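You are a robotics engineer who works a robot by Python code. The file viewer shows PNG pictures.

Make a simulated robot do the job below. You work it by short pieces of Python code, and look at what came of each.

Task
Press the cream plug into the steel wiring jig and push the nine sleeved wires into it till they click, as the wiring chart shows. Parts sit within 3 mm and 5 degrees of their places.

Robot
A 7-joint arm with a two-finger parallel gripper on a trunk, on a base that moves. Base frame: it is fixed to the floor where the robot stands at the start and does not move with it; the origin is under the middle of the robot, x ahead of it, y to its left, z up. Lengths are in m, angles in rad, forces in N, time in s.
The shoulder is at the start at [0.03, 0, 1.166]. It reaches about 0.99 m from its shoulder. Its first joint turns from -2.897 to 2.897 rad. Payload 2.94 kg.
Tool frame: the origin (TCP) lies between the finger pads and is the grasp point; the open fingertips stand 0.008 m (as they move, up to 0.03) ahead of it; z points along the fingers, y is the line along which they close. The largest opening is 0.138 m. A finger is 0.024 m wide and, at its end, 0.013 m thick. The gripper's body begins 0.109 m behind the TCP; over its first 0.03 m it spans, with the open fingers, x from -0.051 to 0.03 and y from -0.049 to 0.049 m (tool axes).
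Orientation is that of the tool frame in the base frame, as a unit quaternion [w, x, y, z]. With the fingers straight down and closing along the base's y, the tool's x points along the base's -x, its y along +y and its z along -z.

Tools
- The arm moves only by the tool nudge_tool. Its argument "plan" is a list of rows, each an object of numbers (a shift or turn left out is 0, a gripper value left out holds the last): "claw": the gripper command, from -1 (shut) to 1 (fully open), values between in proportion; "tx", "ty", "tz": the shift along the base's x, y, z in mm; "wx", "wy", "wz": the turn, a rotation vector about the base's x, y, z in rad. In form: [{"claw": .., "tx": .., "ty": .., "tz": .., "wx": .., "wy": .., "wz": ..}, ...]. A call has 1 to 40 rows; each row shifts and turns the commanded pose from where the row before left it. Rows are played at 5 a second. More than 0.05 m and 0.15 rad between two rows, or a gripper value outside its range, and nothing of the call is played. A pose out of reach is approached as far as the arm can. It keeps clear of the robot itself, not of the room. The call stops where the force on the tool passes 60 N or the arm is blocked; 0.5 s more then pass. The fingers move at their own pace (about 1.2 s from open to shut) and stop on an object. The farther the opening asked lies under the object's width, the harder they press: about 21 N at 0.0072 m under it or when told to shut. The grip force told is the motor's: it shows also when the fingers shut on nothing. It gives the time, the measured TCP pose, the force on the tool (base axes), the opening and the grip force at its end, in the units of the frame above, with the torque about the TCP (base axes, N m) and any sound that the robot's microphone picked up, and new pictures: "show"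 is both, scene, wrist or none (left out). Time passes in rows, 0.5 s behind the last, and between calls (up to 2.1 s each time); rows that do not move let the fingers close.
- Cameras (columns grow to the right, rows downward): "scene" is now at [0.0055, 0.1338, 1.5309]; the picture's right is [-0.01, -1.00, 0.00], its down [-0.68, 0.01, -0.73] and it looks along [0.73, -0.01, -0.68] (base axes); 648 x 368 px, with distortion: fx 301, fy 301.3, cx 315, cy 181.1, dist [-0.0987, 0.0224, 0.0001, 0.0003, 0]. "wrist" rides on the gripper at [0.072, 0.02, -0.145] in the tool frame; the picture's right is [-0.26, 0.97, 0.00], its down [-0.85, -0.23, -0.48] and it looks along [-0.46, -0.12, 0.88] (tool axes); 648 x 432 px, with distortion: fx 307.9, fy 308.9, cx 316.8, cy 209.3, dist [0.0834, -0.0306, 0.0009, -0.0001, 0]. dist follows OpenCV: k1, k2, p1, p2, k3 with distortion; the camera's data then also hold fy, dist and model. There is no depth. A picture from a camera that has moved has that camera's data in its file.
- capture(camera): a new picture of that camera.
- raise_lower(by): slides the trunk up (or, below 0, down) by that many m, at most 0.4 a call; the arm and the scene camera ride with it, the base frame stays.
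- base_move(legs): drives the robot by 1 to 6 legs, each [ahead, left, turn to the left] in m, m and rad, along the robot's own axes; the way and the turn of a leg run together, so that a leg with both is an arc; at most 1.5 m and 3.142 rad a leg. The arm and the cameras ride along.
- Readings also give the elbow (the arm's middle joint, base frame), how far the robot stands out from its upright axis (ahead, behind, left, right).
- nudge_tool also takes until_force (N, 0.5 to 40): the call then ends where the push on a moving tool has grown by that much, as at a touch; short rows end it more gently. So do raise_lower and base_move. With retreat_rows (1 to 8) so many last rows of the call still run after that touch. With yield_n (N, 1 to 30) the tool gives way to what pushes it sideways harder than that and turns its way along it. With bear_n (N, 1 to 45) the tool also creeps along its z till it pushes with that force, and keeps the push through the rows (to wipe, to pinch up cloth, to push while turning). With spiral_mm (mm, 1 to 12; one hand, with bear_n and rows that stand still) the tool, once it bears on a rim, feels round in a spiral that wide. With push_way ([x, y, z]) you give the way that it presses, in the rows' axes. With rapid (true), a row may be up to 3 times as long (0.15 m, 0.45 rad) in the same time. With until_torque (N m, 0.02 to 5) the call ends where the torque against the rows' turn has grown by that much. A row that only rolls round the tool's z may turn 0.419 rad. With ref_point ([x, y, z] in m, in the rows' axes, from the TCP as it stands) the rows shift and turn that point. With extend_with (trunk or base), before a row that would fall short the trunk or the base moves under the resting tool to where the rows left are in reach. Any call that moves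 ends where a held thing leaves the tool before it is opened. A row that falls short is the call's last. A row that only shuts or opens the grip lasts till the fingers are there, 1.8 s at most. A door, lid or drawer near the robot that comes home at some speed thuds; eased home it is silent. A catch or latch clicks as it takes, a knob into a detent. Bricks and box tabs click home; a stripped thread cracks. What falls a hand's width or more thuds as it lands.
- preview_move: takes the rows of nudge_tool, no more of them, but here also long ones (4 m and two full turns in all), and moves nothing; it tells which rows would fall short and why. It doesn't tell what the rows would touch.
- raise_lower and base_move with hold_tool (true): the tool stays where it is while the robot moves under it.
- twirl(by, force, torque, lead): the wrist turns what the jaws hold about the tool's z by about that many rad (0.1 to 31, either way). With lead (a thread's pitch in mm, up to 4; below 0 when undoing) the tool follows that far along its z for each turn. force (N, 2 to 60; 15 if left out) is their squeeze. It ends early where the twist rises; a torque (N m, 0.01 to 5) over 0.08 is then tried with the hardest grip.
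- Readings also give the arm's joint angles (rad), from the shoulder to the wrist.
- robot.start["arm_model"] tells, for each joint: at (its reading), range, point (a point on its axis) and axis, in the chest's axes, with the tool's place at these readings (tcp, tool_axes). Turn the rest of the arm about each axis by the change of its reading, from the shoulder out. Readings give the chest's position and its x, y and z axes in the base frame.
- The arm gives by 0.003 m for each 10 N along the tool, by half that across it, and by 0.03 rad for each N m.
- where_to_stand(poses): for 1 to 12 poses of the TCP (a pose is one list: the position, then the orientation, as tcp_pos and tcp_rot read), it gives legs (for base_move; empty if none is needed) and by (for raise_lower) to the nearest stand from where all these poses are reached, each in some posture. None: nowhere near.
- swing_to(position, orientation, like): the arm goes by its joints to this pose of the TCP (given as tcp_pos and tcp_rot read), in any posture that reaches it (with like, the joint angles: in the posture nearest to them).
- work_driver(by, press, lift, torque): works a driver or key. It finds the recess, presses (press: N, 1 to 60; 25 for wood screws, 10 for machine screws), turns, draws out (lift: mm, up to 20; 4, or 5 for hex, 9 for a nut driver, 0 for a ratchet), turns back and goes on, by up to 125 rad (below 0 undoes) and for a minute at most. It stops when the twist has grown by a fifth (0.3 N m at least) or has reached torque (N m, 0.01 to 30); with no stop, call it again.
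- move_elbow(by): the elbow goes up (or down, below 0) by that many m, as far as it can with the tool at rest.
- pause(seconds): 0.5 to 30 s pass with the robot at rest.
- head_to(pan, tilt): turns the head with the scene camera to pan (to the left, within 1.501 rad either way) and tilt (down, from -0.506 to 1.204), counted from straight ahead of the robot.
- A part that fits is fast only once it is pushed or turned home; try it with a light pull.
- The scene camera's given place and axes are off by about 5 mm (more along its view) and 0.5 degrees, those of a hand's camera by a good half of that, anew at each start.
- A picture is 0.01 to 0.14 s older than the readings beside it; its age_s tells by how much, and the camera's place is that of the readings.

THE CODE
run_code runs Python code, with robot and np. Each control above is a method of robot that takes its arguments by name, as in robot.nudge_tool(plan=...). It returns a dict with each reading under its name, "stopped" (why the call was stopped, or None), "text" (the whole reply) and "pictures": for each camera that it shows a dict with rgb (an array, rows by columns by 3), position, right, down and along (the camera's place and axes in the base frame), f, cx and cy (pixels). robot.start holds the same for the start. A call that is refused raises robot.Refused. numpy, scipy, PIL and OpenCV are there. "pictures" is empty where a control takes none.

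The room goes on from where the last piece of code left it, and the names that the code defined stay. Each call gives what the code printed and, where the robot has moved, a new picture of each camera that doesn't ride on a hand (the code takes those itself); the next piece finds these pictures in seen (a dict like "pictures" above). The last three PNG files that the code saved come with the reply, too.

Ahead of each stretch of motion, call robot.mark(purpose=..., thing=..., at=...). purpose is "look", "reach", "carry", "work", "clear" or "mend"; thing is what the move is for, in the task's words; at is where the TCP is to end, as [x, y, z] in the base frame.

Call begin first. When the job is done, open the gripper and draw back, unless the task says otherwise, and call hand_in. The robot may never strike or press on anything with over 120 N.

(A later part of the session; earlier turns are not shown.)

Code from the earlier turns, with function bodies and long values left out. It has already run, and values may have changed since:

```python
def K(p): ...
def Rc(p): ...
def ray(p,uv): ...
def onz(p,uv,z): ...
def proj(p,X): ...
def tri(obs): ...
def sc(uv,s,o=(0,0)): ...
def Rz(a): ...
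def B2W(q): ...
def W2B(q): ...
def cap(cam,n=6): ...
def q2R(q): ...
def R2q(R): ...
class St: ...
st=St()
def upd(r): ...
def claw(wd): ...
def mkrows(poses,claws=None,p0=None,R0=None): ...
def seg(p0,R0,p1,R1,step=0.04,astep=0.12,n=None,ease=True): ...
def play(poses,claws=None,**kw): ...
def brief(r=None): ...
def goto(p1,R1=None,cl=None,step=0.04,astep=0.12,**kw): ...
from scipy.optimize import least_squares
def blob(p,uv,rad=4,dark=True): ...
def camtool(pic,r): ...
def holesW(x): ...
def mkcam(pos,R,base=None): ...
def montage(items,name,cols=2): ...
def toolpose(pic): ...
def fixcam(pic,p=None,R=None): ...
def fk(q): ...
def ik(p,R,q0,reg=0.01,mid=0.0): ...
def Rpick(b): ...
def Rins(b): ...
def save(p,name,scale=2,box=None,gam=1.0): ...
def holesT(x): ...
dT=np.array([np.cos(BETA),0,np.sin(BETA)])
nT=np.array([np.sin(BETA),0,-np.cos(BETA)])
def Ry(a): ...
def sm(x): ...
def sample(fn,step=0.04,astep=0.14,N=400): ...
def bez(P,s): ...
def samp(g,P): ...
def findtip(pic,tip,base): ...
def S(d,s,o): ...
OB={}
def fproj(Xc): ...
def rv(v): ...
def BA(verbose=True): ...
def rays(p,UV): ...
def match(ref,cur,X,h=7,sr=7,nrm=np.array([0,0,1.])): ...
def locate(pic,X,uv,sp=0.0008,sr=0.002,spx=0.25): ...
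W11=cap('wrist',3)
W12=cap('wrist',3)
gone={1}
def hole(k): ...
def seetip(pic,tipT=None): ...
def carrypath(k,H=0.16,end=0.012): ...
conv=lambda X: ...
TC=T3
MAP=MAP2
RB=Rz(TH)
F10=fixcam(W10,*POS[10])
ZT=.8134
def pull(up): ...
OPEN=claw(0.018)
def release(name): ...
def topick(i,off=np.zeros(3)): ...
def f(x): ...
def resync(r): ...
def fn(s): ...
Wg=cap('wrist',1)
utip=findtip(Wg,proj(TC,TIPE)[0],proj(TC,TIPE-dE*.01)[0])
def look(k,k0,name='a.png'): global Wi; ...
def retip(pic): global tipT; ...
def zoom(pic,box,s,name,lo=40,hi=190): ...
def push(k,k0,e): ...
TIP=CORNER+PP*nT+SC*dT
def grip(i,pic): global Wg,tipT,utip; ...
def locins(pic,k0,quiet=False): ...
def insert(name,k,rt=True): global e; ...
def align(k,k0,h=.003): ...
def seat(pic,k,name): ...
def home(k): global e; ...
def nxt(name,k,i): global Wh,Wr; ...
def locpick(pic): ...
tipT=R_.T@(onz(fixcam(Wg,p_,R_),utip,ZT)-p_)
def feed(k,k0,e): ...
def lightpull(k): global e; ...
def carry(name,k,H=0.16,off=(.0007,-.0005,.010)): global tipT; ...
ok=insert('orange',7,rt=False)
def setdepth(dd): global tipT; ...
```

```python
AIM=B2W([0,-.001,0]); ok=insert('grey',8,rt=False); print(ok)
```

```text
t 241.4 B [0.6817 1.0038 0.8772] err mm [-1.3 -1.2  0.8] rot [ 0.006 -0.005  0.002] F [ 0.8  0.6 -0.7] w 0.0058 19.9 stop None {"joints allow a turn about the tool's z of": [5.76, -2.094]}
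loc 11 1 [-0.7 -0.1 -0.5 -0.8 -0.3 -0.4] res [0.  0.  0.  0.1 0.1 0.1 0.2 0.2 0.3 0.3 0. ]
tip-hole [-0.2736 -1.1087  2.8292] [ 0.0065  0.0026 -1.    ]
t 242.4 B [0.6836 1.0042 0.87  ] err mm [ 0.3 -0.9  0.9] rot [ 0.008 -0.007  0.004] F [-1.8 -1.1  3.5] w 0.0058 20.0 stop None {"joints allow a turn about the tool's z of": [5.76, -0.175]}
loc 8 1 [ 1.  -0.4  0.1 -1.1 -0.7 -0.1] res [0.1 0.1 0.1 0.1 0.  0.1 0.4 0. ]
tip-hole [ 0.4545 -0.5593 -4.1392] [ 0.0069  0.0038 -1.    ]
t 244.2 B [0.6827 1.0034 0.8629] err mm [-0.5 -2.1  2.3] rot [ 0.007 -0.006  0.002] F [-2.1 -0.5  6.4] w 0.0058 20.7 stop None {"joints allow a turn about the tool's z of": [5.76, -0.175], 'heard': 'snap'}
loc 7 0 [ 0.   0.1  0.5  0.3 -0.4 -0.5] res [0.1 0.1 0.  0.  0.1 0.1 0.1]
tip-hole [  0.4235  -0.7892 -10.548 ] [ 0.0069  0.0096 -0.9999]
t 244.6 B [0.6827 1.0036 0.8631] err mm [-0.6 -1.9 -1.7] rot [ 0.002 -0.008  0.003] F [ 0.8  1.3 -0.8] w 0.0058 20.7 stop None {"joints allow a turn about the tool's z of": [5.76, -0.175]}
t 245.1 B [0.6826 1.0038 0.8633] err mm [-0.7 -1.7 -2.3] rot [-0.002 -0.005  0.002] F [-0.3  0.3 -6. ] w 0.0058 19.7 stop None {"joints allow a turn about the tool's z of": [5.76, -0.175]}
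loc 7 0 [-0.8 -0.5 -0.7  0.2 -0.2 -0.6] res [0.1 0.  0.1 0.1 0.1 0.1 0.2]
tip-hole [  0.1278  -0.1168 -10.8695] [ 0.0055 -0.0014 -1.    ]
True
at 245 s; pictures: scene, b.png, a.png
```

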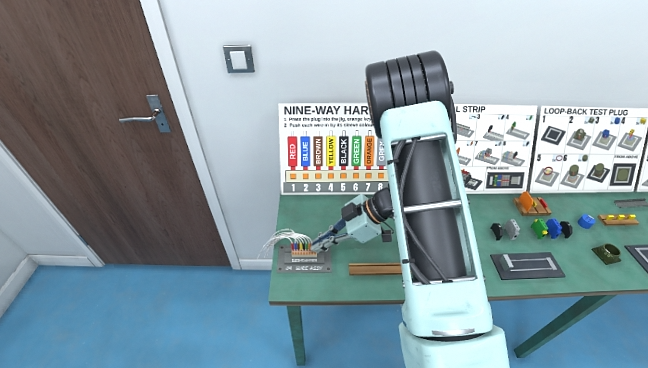

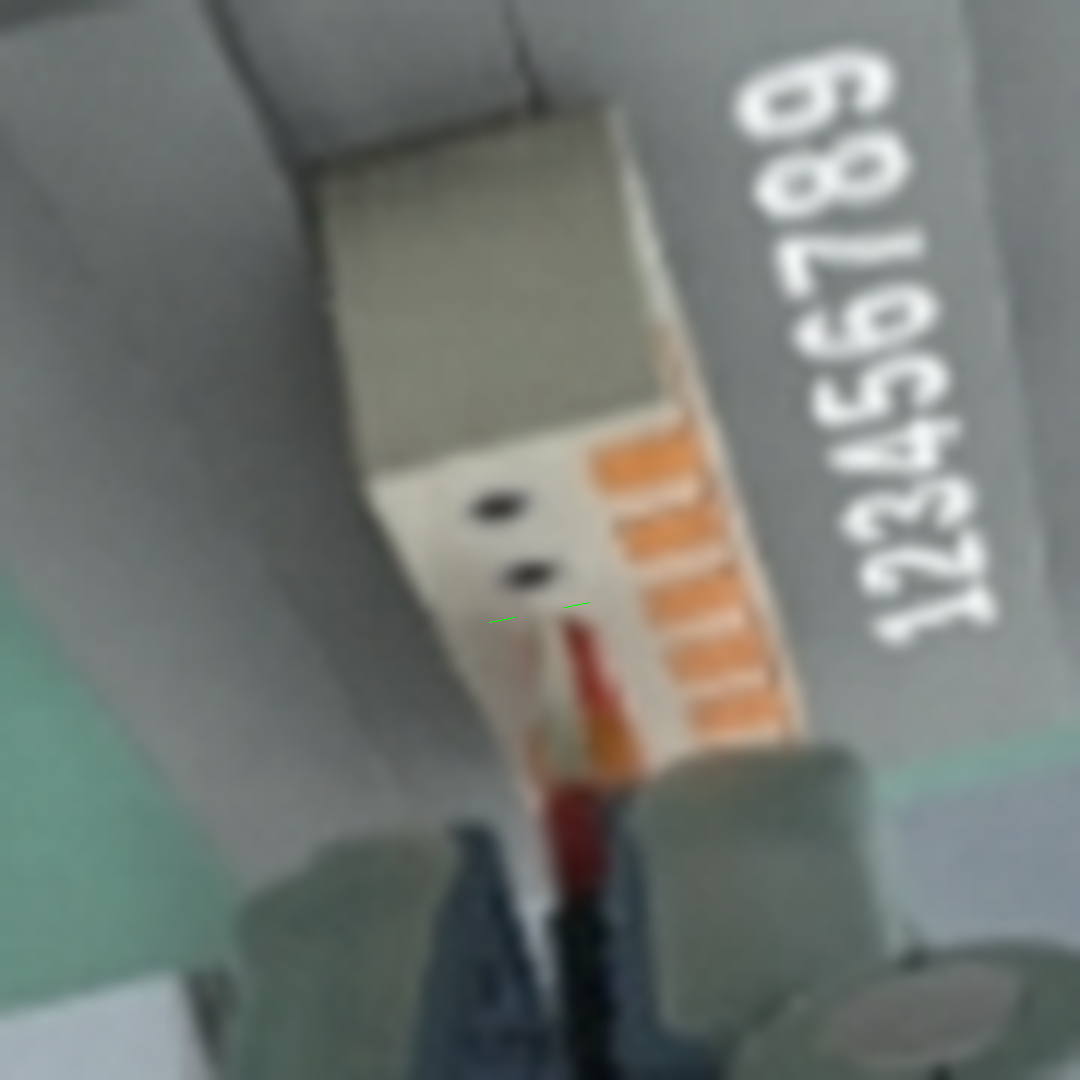

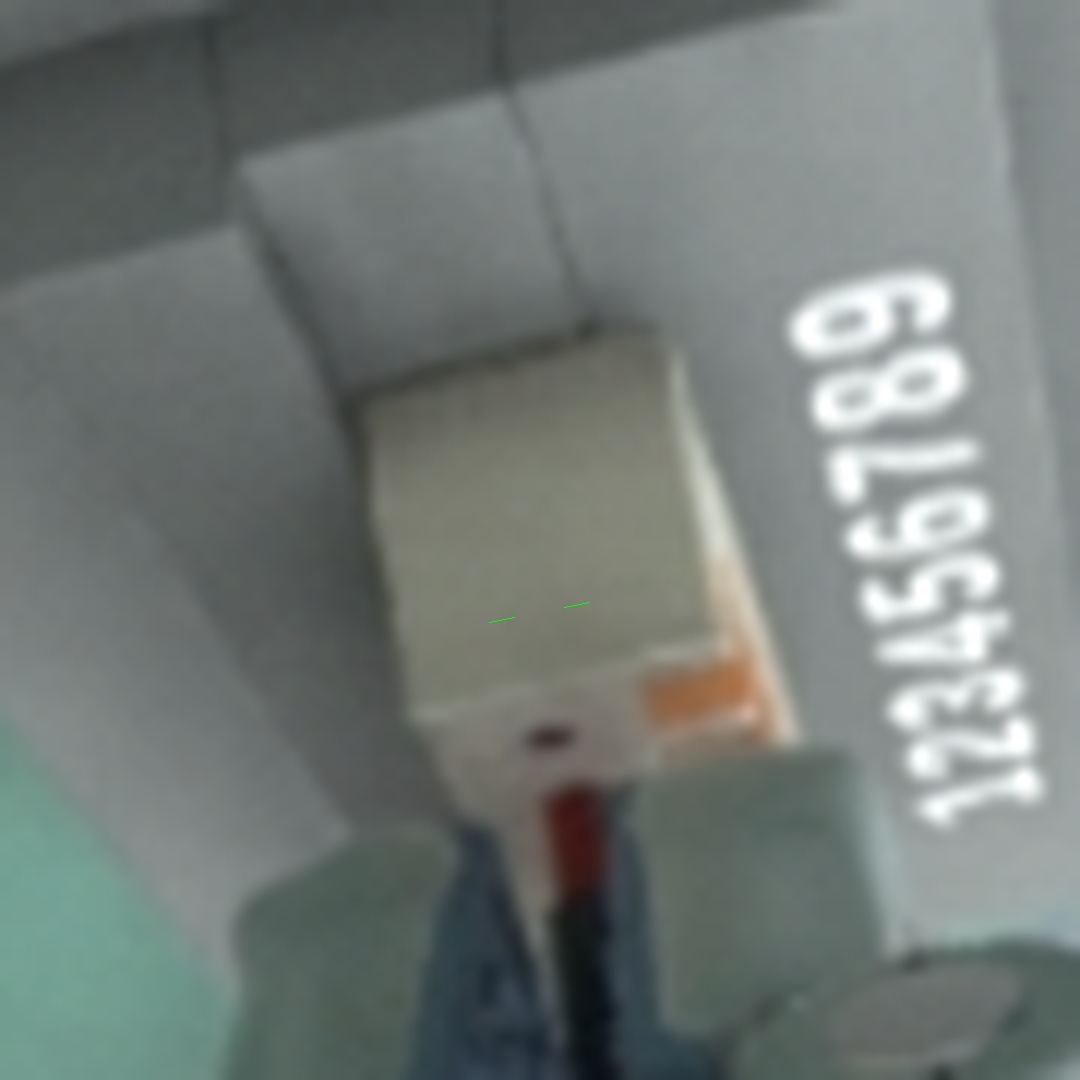

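```python
e=look(8,9); assert e[2]<-.0098
def release(name,dz=.0012):
    p1=st.cp-[0,0,.0018]; R=st.cR.copy(); back=B2W([0,-.8,.6])
    robot.mark(purpose='clear',thing=name+' wire',at=list(p1+back*.022))
    play([(p1,R),(p1,R),(p1+back*.006,R),(p1+back*.022,R)],[None,OPEN,None,None]); brief()
nxt('grey',8,6)
```

```text
loc 8 1 [-0.9 -0.7 -0.5 -0.2 -0.1 -0.3] res [0.1 0.  0.1 0.1 0.2 0.1 0.2 0. ]
tip-hole [  0.1498  -0.3414 -10.719 ] [ 0.0056 -0.0019 -1.    ]
t 246.6 B [0.6843 0.9864 0.8767] err mm [ 1.1 -1.5 -0.3] rot [-0.004 -0.004  0.003] F [ 0.1 -0.9  0. ] w 0.0181 0.0 stop None {"joints allow a turn about the tool's z of": [5.76, -0.175]}
loc 9 1 [ 0.1  0.2 -0.  -0.5 -0.6 -0.9] res [0.1 0.  0.1 0.  0.1 0.1 0.1 0.2 0. ]
t 250.7 B [0.6677 0.724  0.8484] err mm [-0.3 -1.7 -0.2] rot [ 0.006 -0.001  0.004] F [0.4 0.3 0.5] w 0.0181 0.1 stop None {"joints allow a turn about the tool's z of": [3.84, -2.967]}
[-0.159, 1.48, -0.955, 1.004, 0.646, 1.749, -0.637]
loc ['t6', 'rR0', 'rR3'] [-1.3  1.1 -0.8  1.2 -0.   1.2] res [0.1 0.2 0.7]
wire moved [-0.0077  0.0653  0.    ]
t 251.9 B [0.6558 0.7251 0.8358] err mm [ 0.2 -0.9  1.2] rot [ 0.01  -0.002  0.006] F [-0.1  0.2  0.3] w 0.0181 0.0 stop None {"joints allow a turn about the tool's z of": [3.84, -3.142]}
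loc ['t6', 'rR0', 'rR3'] [-0.3  0.4 -1.6  0.4  0.1  0.2] res [0.1 0.4 0.6]
tip err [-0.9132  0.2494 -0.3396]
t 252.6 B [0.6554 0.7254 0.8356] err mm [ 0.6 -0.8  1.3] rot [-0.001 -0.003  0.006] F [ 0.3 -0.1  0. ] w 0.006 19.6 stop None {"joints allow a turn about the tool's z of": [3.84, -3.142]}
loc ['rR0', 'rR3'] [-0.8  1.7 -0.4  0.5  0.3  0.4] res [0.6 0.7]
grip: along, side, deeper [-0.15  0.37  0.04] [309.74   151.2217]
at 253 s; pictures: scene, a.png, b.png, c.png
```

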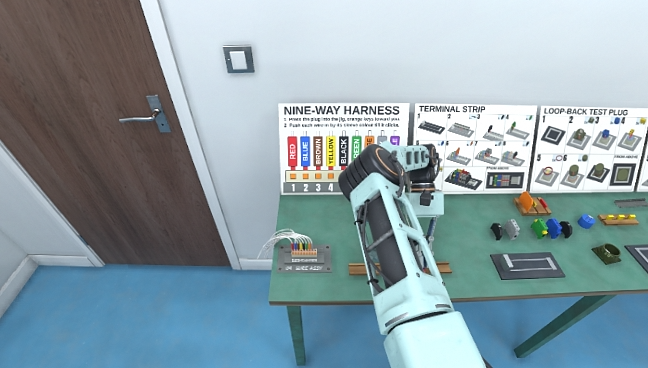

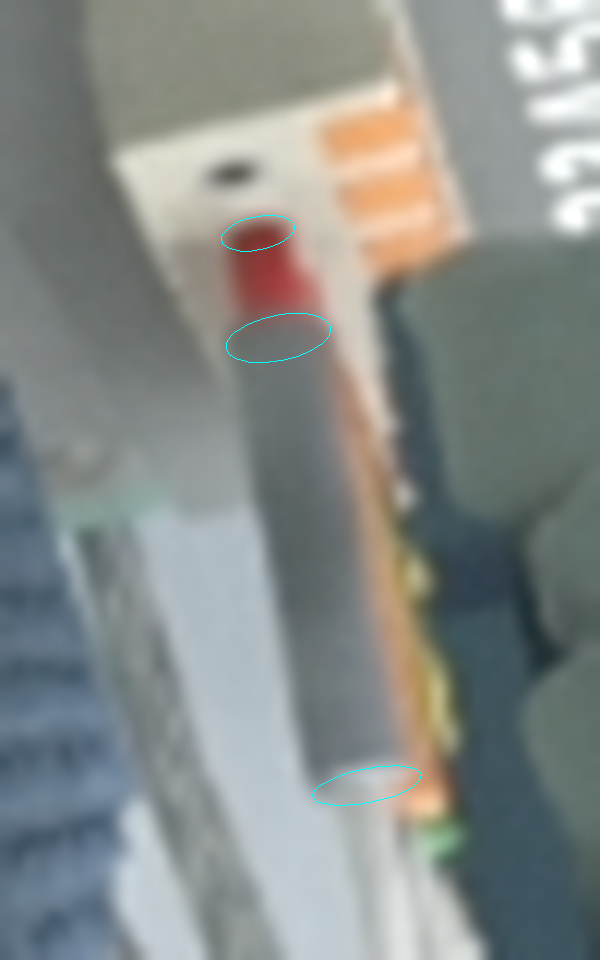

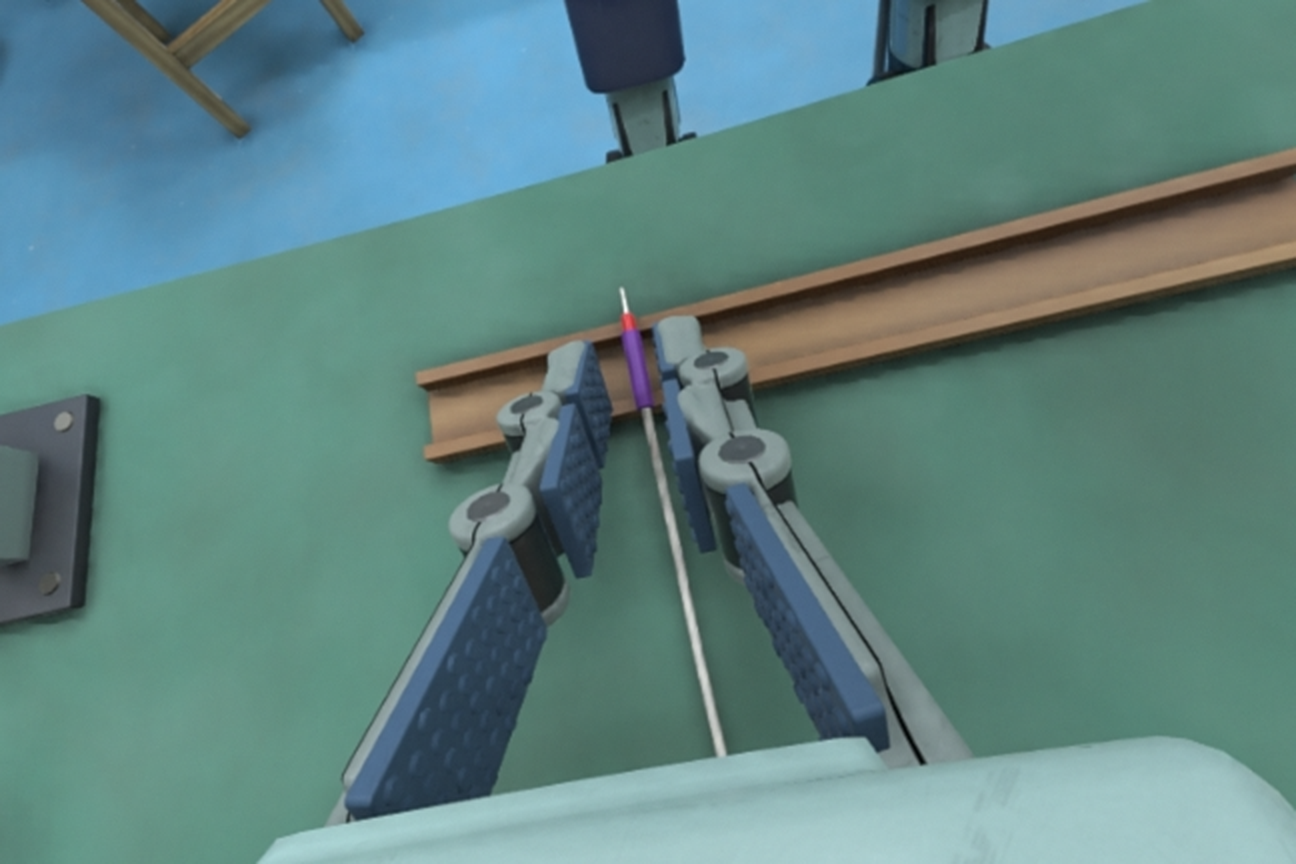

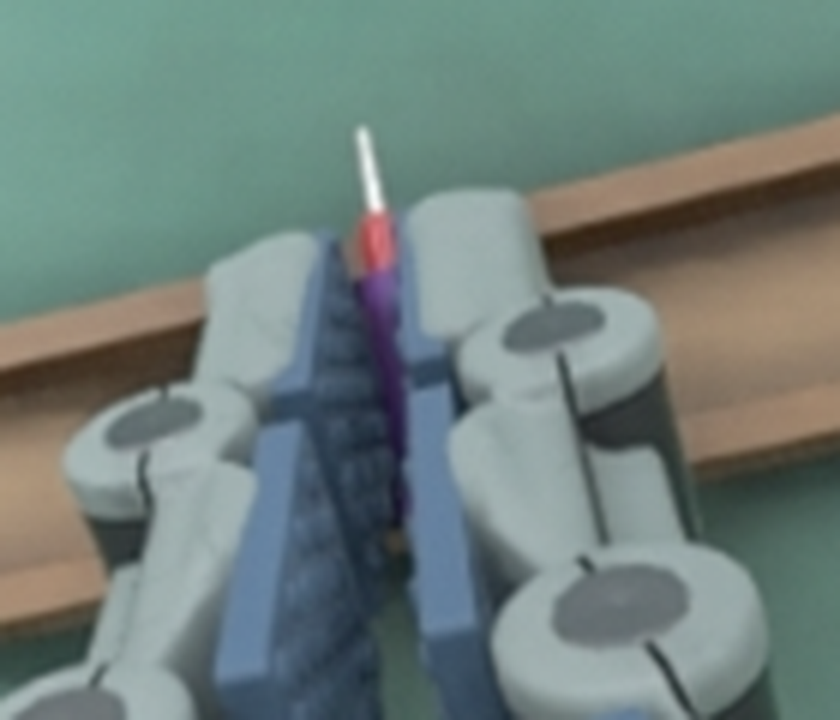

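```python
def edgepts(F,u,z,vs,kind):
    a=F['rgbf']; g={'rg':(a[...,0]-a[...,1])/a.sum(2),'r':a[...,0],'b':a[...,2]}[kind]; out=[]
    for v in vs:
        c=proj(F,B2W([u,v,z]))[0]; n=proj(F,B2W([u+.001,v,z]))[0]-c; n/=np.linalg.norm(n); tt=np.array([-n[1],n[0]])
        if not(8<c[0]<640 and 8<c[1]<424) or (c[1]>150 and 220<c[0]<400): continue
        s=np.arange(-4,4.01,.1); pr=samp(g,c+s[:,None,None]*n+np.arange(-3,4)[None,:,None]*tt).mean(1); d=np.gradient(pr)*(1 if kind=='rg' else -1); w=np.clip(d-.5*d.max(),0,None)
        out.append(c+n*(w@s)/w.sum())
    return np.array(out)
vs=np.arange(.66,.92,.005); LN=[(.552,.80,'b'),(.6196,.8108,'rg'),(.6515,.8095,'r')]
g0=set(gone); gone.clear(); gone.add(1); refs=[F10,fixcam(W11,*locpick(W11)[:2]),fixcam(W12,*locpick(W12)[:2])]; gone.update(g0)
LC=[]
for u,z,k in LN:
    cs=[]
    for F in refs:
        P=np.array([W2B(onz(F,x,z)) for x in edgepts(F,u,z,vs,k)]); c=np.polyfit(P[:,1]-.79,P[:,0],1); cs.append(c); print(k,c,np.std(P[:,0]-np.polyval(c,P[:,1]-.79))*1000)
    LC.append(np.mean(cs,0))
p_,R_,U=locpick(Wg); Fg=fixcam(Wg,p_,R_); E=[edgepts(Fg,c[1],z,vs,k) for (u,z,k),c in zip(LN,LC)]
p0_,R0_=toolpose(Wg)
def f(x):
    F=fixcam(Wg,p0_+x[:3],rv(x[3:])@R0_); out=[]
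    for (u,z,k),c,uv in zip(LN,LC,E):
        d=rays(F,uv); P=(F['position']+d*((z-F['position'][2])/d[:,2])[:,None])@RB; out+=list((P[:,0]-np.polyval(c,P[:,1]-.79))/.0003)
    for k in U: out+=list((proj(F,onz(F10,OB[10][k],MAP[k][2]))[0]-U[k])/.7)
    return np.r_[out,x[:3]/.0015,x[3:]/.0012]
o=least_squares(f,np.zeros(6),x_scale=1e-3,loss='soft_l1'); p2,R2=p0_+o.x[:3],rv(o.x[3:])@R0_
t2=R2.T@(onz(fixcam(Wg,p2,R2),utip,ZT)-p2); d=t2-TIP; print(o.x*1000,np.sqrt(np.diag(np.linalg.inv(o.jac.T@o.jac)))*1000,W2B(p0_),W2B(p2),'grip',d@dT*1000,d[1]*1000,d@nT*1000)
```

```text
loc ['t0', 't2', 't3', 'e3', 't4', 'e4', 't5', 'e5', 't6', 'e6', 't7', 'e7', 'rL0', 'rL3', 'sFR', 'sR', 'pFR', 'pR', 'h9'] [-0.7 -1.   0.   0.4 -0.5  0.8] res [0.2 0.  0.1 0.2 0.2 0.2 0.3 0.2 0.1 0.1 0.2 0.2 0.1 0.3 0.1 0.1 0.1 0.1 0.1]
loc ['t0', 't2', 't3', 'e3', 't4', 'e4', 't5', 'e5', 't6', 'e6', 't7', 'e7', 'rL0', 'rL3', 'sFR', 'sR', 'pFR', 'pR', 'h9'] [-0.2  0.3 -0.8  0.2 -1.3 -0.3] res [0.1 0.3 0.2 0.1 0.2 0.3 0.3 0.3 0.2 0.1 0.1 0.1 0.2 0.1 0.2 0.1 0.  0.2 0.1]
b [-0.0058  0.5513] 0.7852018088304145
b [-0.0044  0.5515] 0.6683240560802266
b [-0.0051  0.5514] 0.7100239514270352
rg [-0.0007  0.6218] 0.7051780103346279
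rg [-0.0009  0.6217] 0.6665712011907294
rg [-0.0019  0.6217] 0.6437167855992525
r [0.0018 0.654 ] 0.43437436643108523
r [0.0058 0.6539] 0.7604225137733003
r [0.0041 0.6539] 0.7118200480804064
loc ['rR0', 'rR3'] [-0.8  1.7 -0.4  0.5  0.3  0.4] res [0.6 0.7]
[ -0.8334   2.1076   1.7467   0.3094 -14.5021  -0.168 ] [0.3334 0.4877 0.5527 1.1491 3.2625 0.981 ] [0.6558 0.725  0.8349] [0.6541 0.7264 0.8367] grip 0.6817961092259758 0.19471328909514507 -1.5390264046067461
at 253 s; pictures: none, as the robot has not moved
```

```python
setdepth(-.0008); print(tipT)
carry('purple',9); e=look(9,9)
save(Wi,'b.png',2)
```

```text
[ 0.0144 -0.0006  0.0453]
t 258.0 B [0.683  0.9925 0.8844] err mm [-0.4 -2.9  0.4] rot [ 0.003 -0.006  0.003] F [ 0.3 -0.6  0.4] w 0.006 19.8 stop None {"joints allow a turn about the tool's z of": [5.76, -0.175]}
[-0.164, 0.881, -0.414, 1.916, 1.314, 1.168, -2.763]
loc 10 1 [ 0.6  0.1 -0.1 -0.9 -1.  -1.2] res [0.1 0.1 0.  0.1 0.1 0.1 0.1 0.1 0.3 0. ]
tip-hole [ 0.1426 -3.0196 10.4759] [ 0.0048  0.0011 -1.    ]
at 258 s; pictures: scene, a.png, b.png
```

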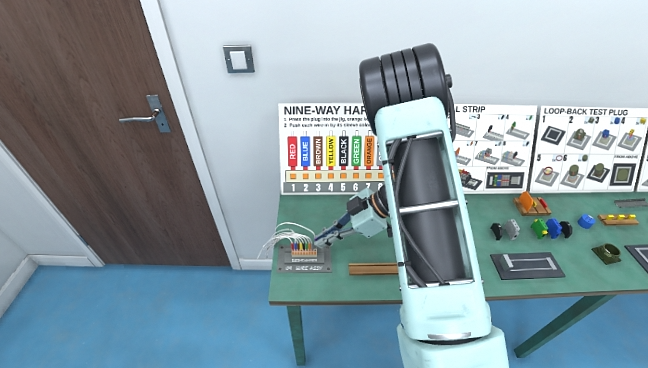

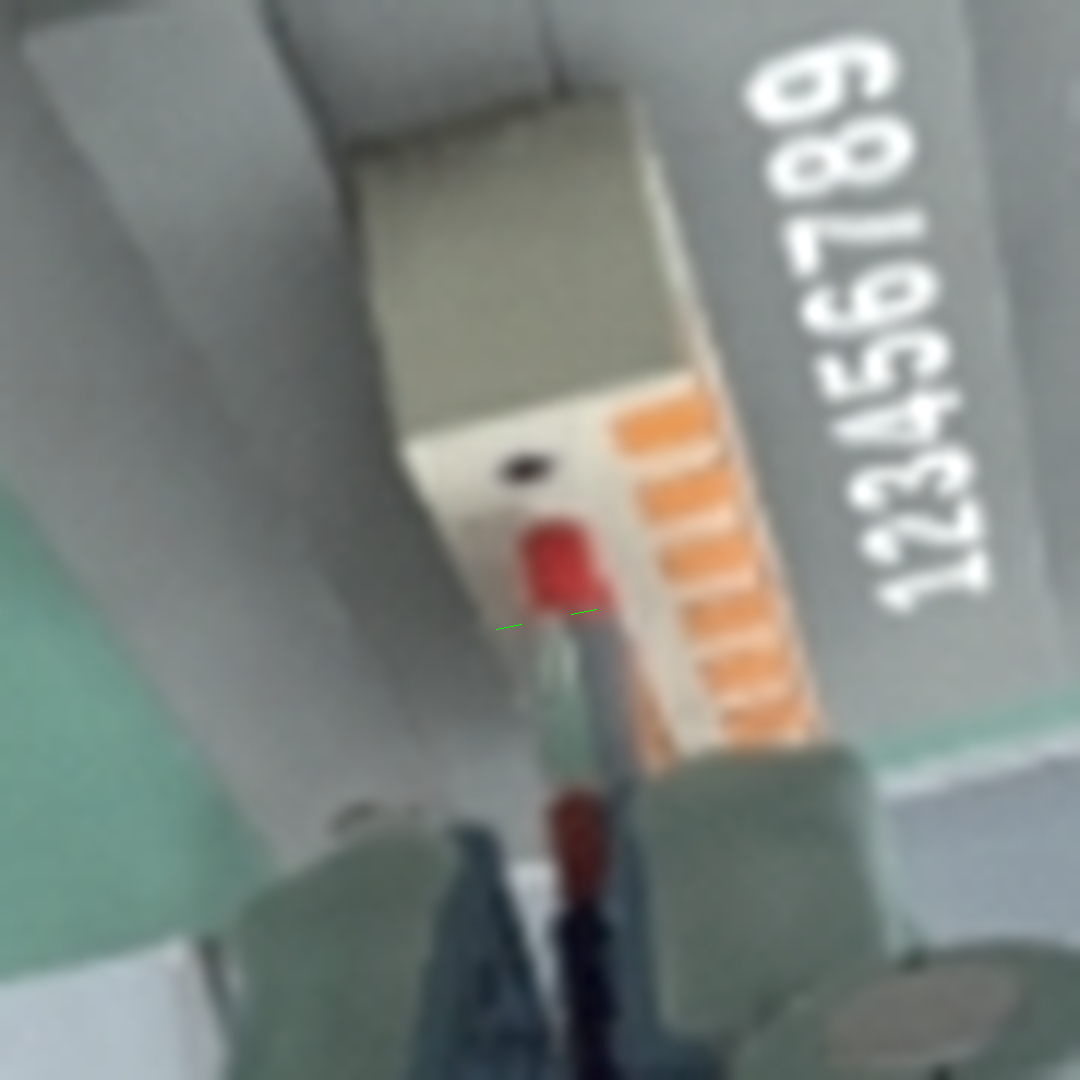

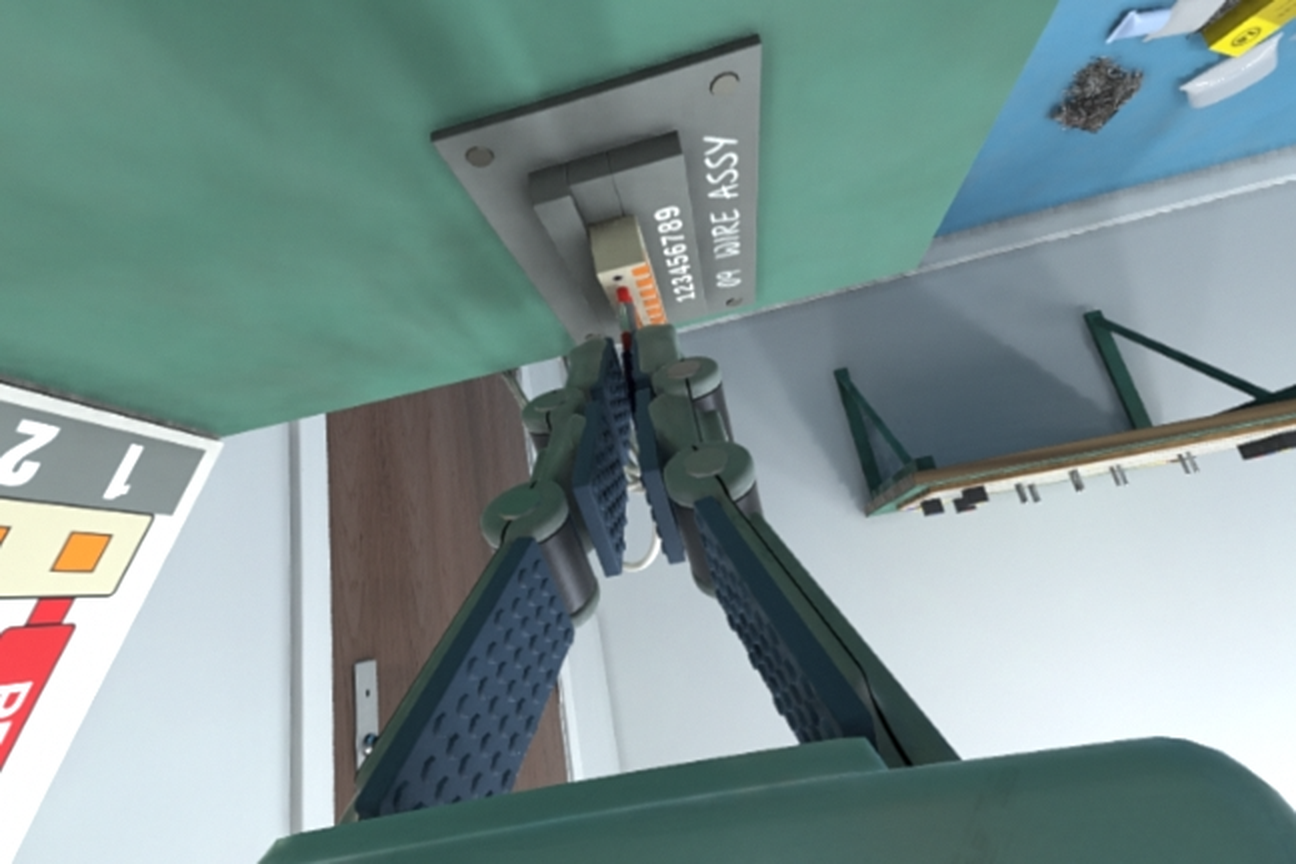

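```python
AIM=B2W([0,-.001,0]); ok=insert('purple',9,rt=False); print('ok',ok)
```

```text
t 258.8 B [0.6843 0.9942 0.8758] err mm [ 1.2 -3.1 -0.7] rot [ 0.003 -0.006  0.003] F [-0.2  0.4 -0.2] w 0.006 20.3 stop None {"joints allow a turn about the tool's z of": [5.76, -0.175]}
loc 9 0 [-0.1 -1.  -0.7 -1.3 -0.3 -0.9] res [0.1 0.1 0.1 0.2 0.1 0.1 0.2 0.3 0.3]
tip-hole [ 0.4059 -1.9881  3.1937] [ 0.0061  0.0004 -1.    ]
t 259.8 B [0.6829 0.997  0.869 ] err mm [ 0.2 -1.3  0.1] rot [ 0.003 -0.006  0.003] F [-0.7 -1.   4.1] w 0.006 19.9 stop None {"joints allow a turn about the tool's z of": [5.76, -0.175]}
loc 7 0 [-0.3 -0.5 -0.7 -0.4 -0.1 -0.2] res [0.  0.  0.  0.  0.  0.1 0.2]
tip-hole [ 0.0039  0.2259 -4.3728] [ 0.006   0.0063 -1.    ]
t 261.0 B [0.6825 0.9967 0.8637] err mm [-0.2 -2.   3.1] rot [ 0.003 -0.006  0.003] F [-1.2 -2.   6.6] w 0.006 20.0 stop None {"joints allow a turn about the tool's z of": [5.76, -0.175], 'heard': 'snap'}
loc 7 0 [-0.8  0.1 -0.2  0.5 -0.3 -0.5] res [0.2 0.1 0.1 0.  0.  0.1 0.1]
tip-hole [ -0.0534   0.0264 -10.501 ] [ 0.0048  0.0055 -1.    ]
t 261.6 B [0.6826 0.997  0.8639] err mm [-0.2 -1.7 -1. ] rot [-0.001 -0.004  0.003] F [-0.7 -2.4 -2.5] w 0.006 20.1 stop None {"joints allow a turn about the tool's z of": [5.76, -0.175]}
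loc 6 0 [-0.2 -0.3 -0.3  0.2 -0.3 -0.4] res [0.  0.1 0.1 0.  0.1 0.2]
tip-hole [ -0.1131  -0.1554 -10.4925] [ 0.0044 -0.0021 -1.    ]
ok True
at 262 s; pictures: scene, b.png, a.png
```

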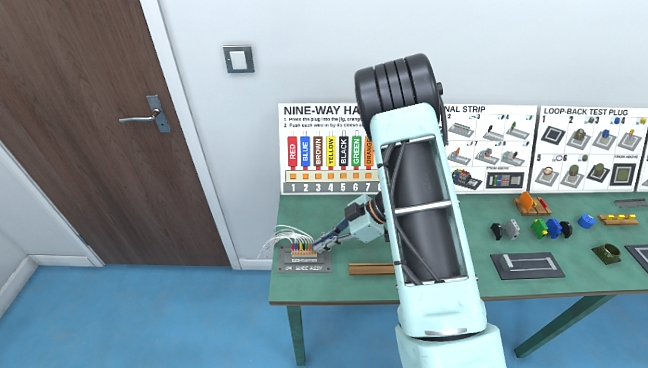

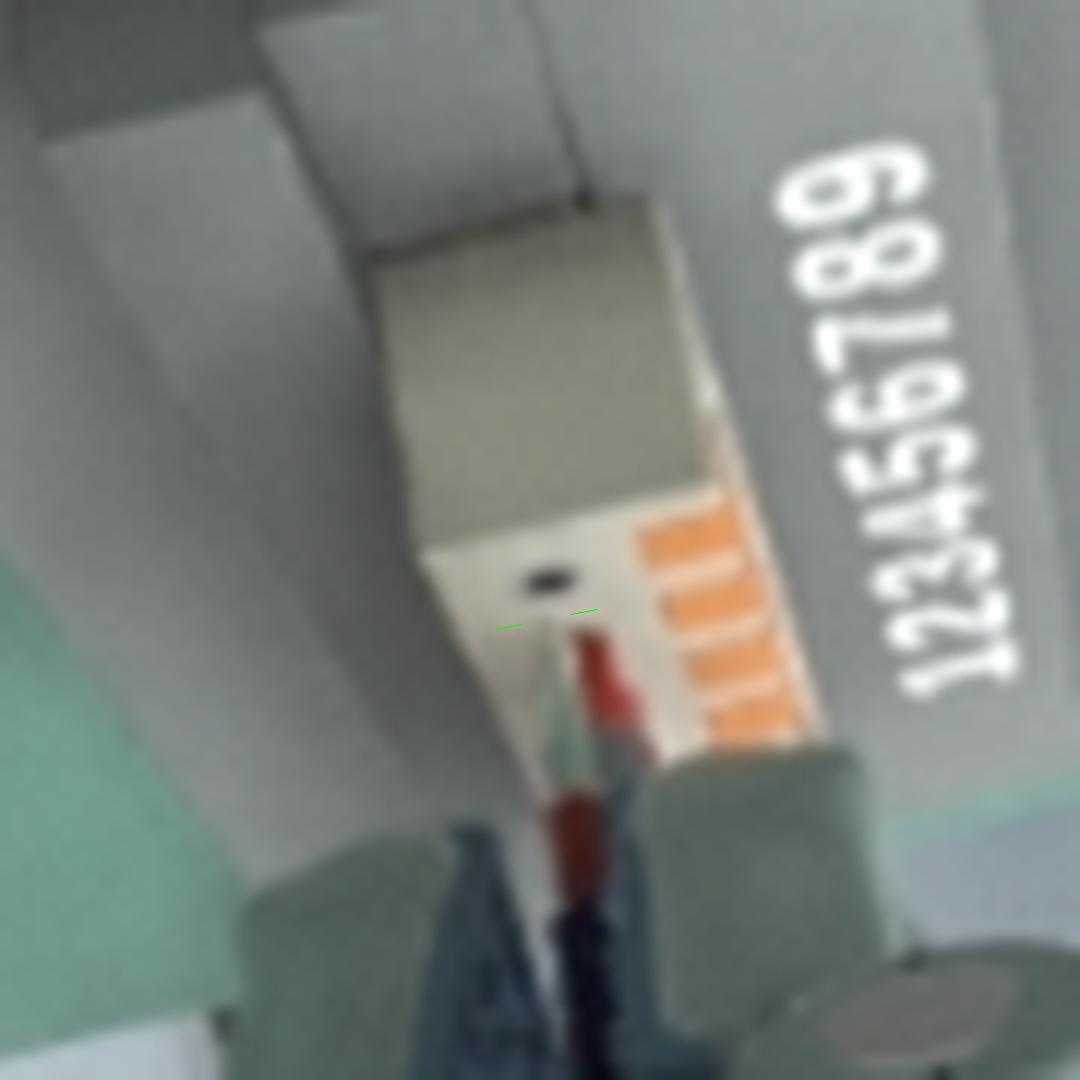

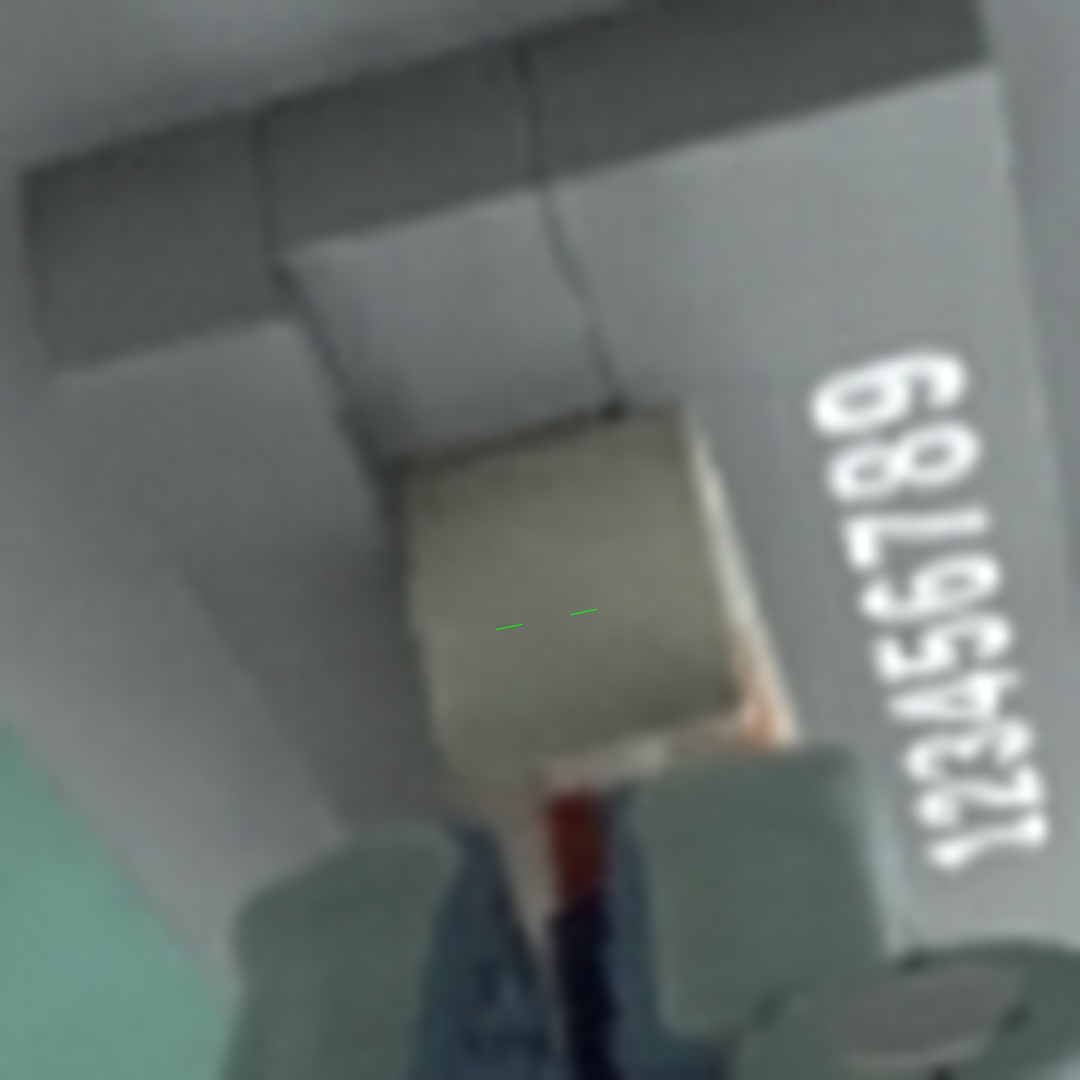

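```python
print(OPEN)
release('purple'); Wr=cap('wrist',1); seat(Wr,9,'a.png'); save(Wr,'b.png',2)
```

```text
-0.7391304347826088
t 263.1 B [0.6819 0.9775 0.8767] err mm [-0.8 -3.6  0.4] rot [ 0.006 -0.005  0.002] F [-0.8  0.3 -0.6] w 0.018 0.1 stop None {"joints allow a turn about the tool's z of": [5.76, -0.175]}
loc 5 0 [ 0.2 -0.3 -0.2 -0.1 -0.2 -0.5] res [0.1 0.  0.  0.1 0.1]
at 263 s; pictures: scene, a.png, b.png
```

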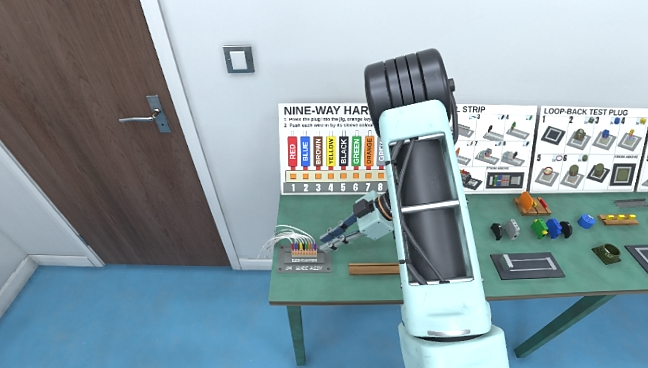

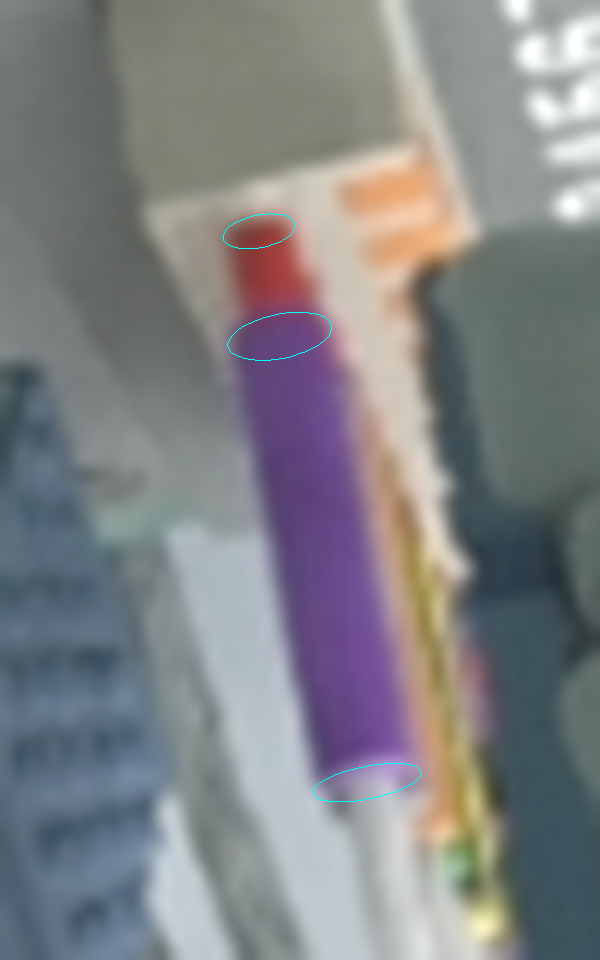

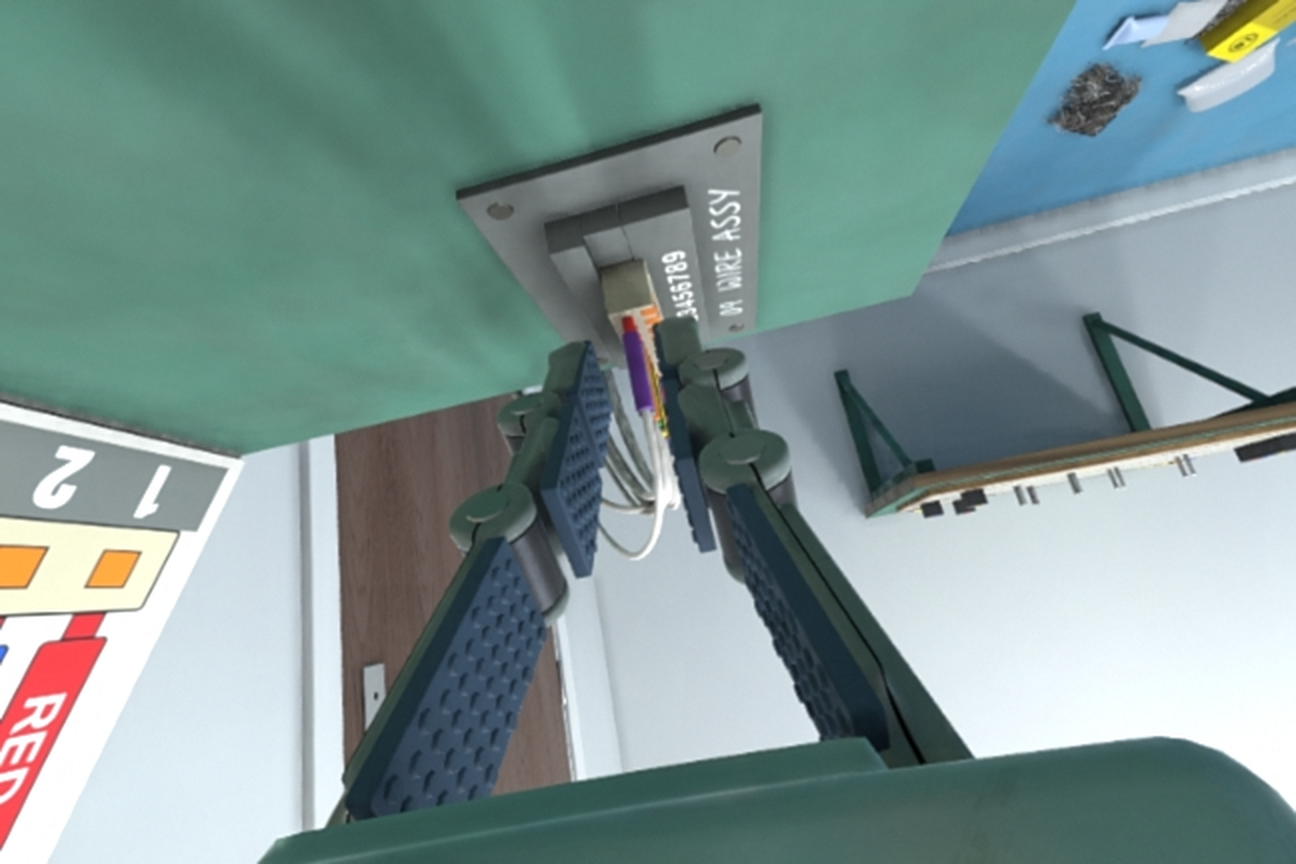

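```python
p1=st.cp+B2W([-.06,-.14,.10])
ps=seg(st.cp,st.cR,p1,st.cR,.025,.12)
t=robot.preview_move(plan=mkrows(ps))['text']; print(t); assert t.startswith('every row')
robot.mark(purpose='clear',thing='purple wire',at=list(p1))
play(ps,[None]+[claw(.08)]*(len(ps)-1)); brief()
Sf=cap('scene',1); Wf=cap('wrist',1)
save(Sf,'a.png',12,(260,215,345,285)); save(Sf,'b.png',7,(270,95,430,200)); save(Wf,'c.png',2)
```

```text
every row is in reach
t 265.4 B [0.6252 0.8377 0.9764] err mm [ 2.4 -3.5  0.1] rot [ 0.006 -0.007  0.001] F [ 0.3  0.1 -0.3] w 0.0799 0.0 stop None {"joints allow a turn about the tool's z of": [5.934, -0.175]}
at 265 s; pictures: scene, a.png, b.png, c.png
```

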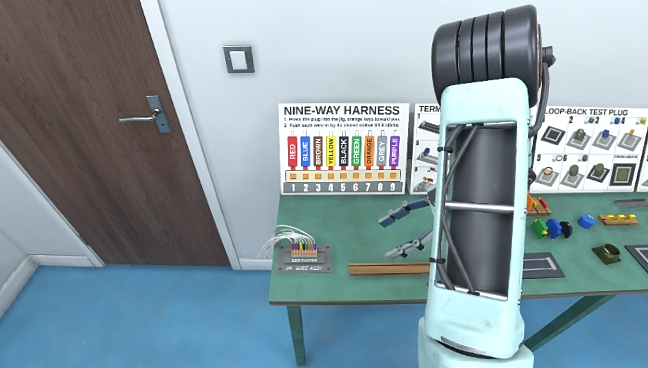

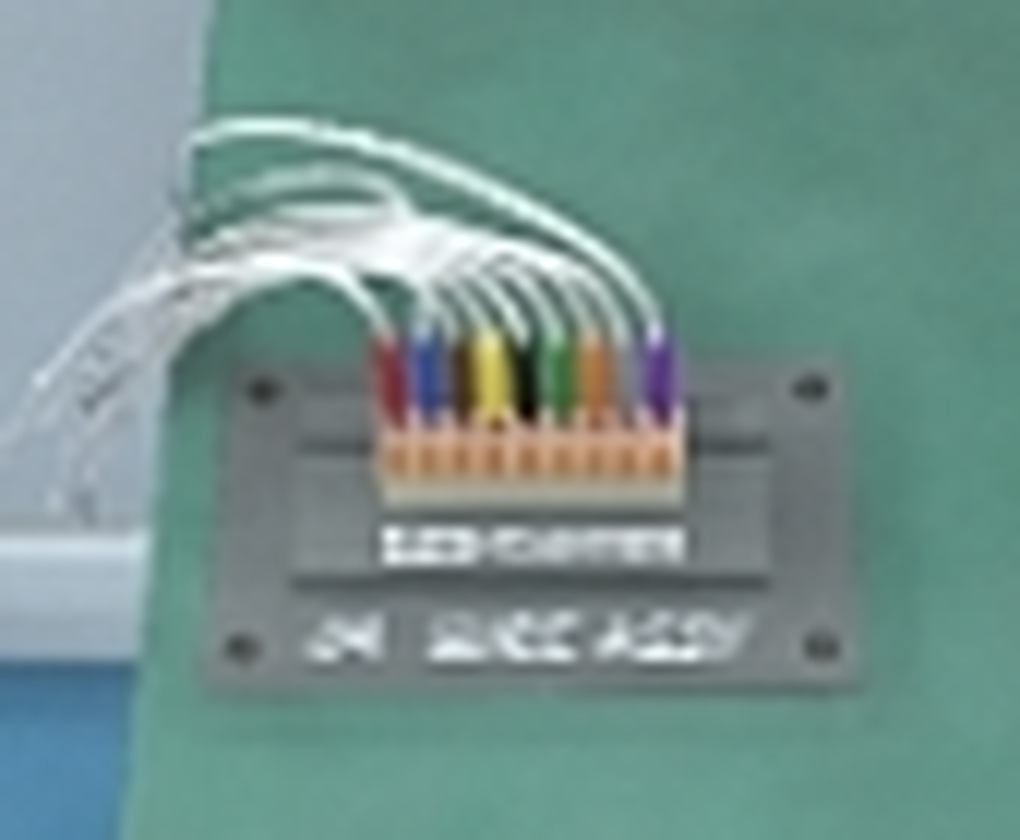

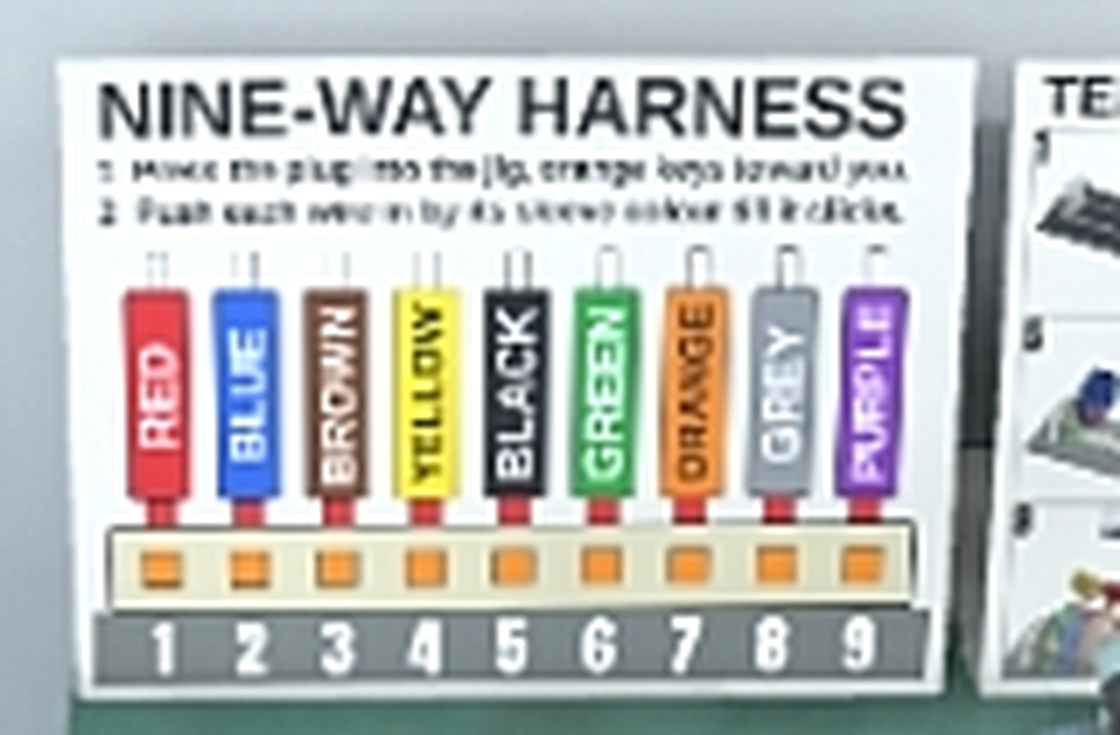

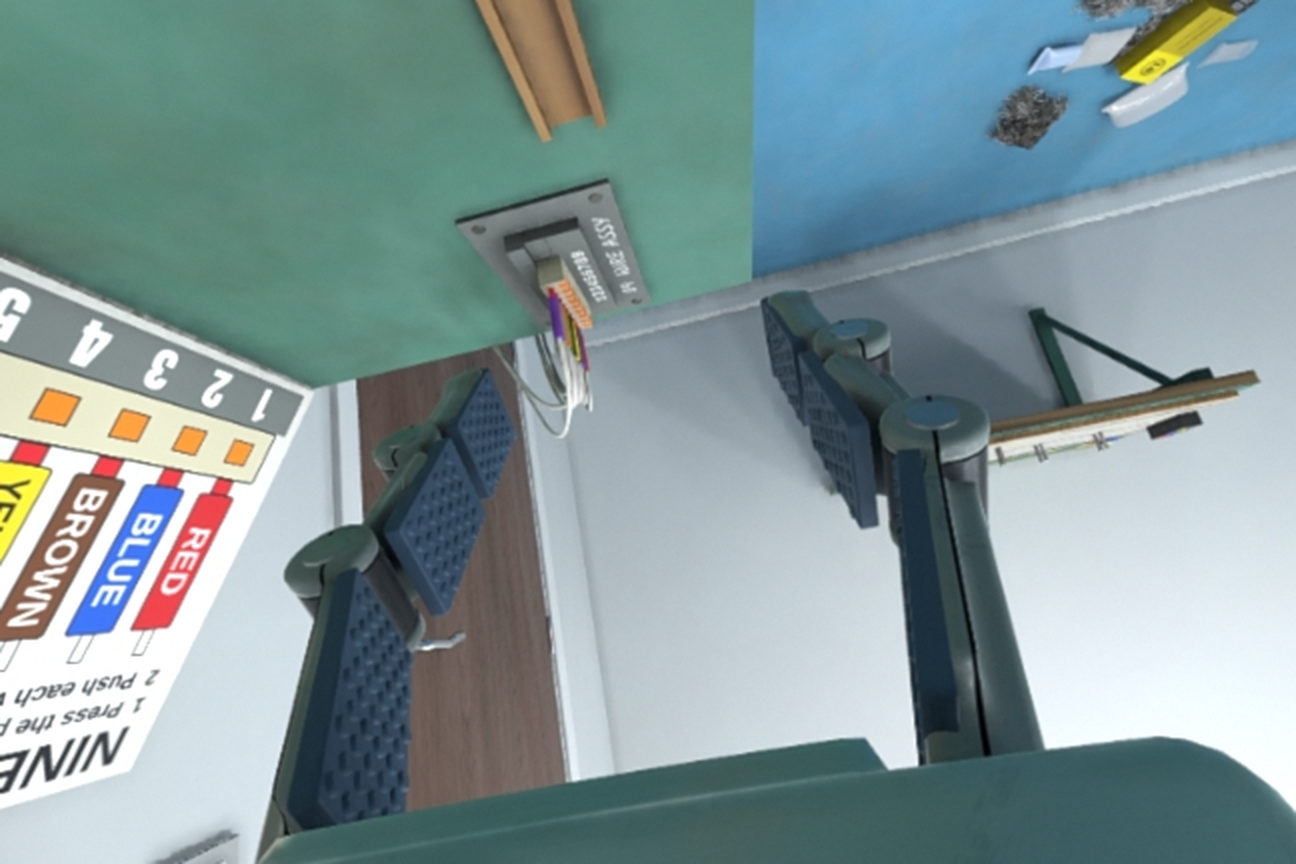

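Request:
hand_in()

```text
Handed in.
```

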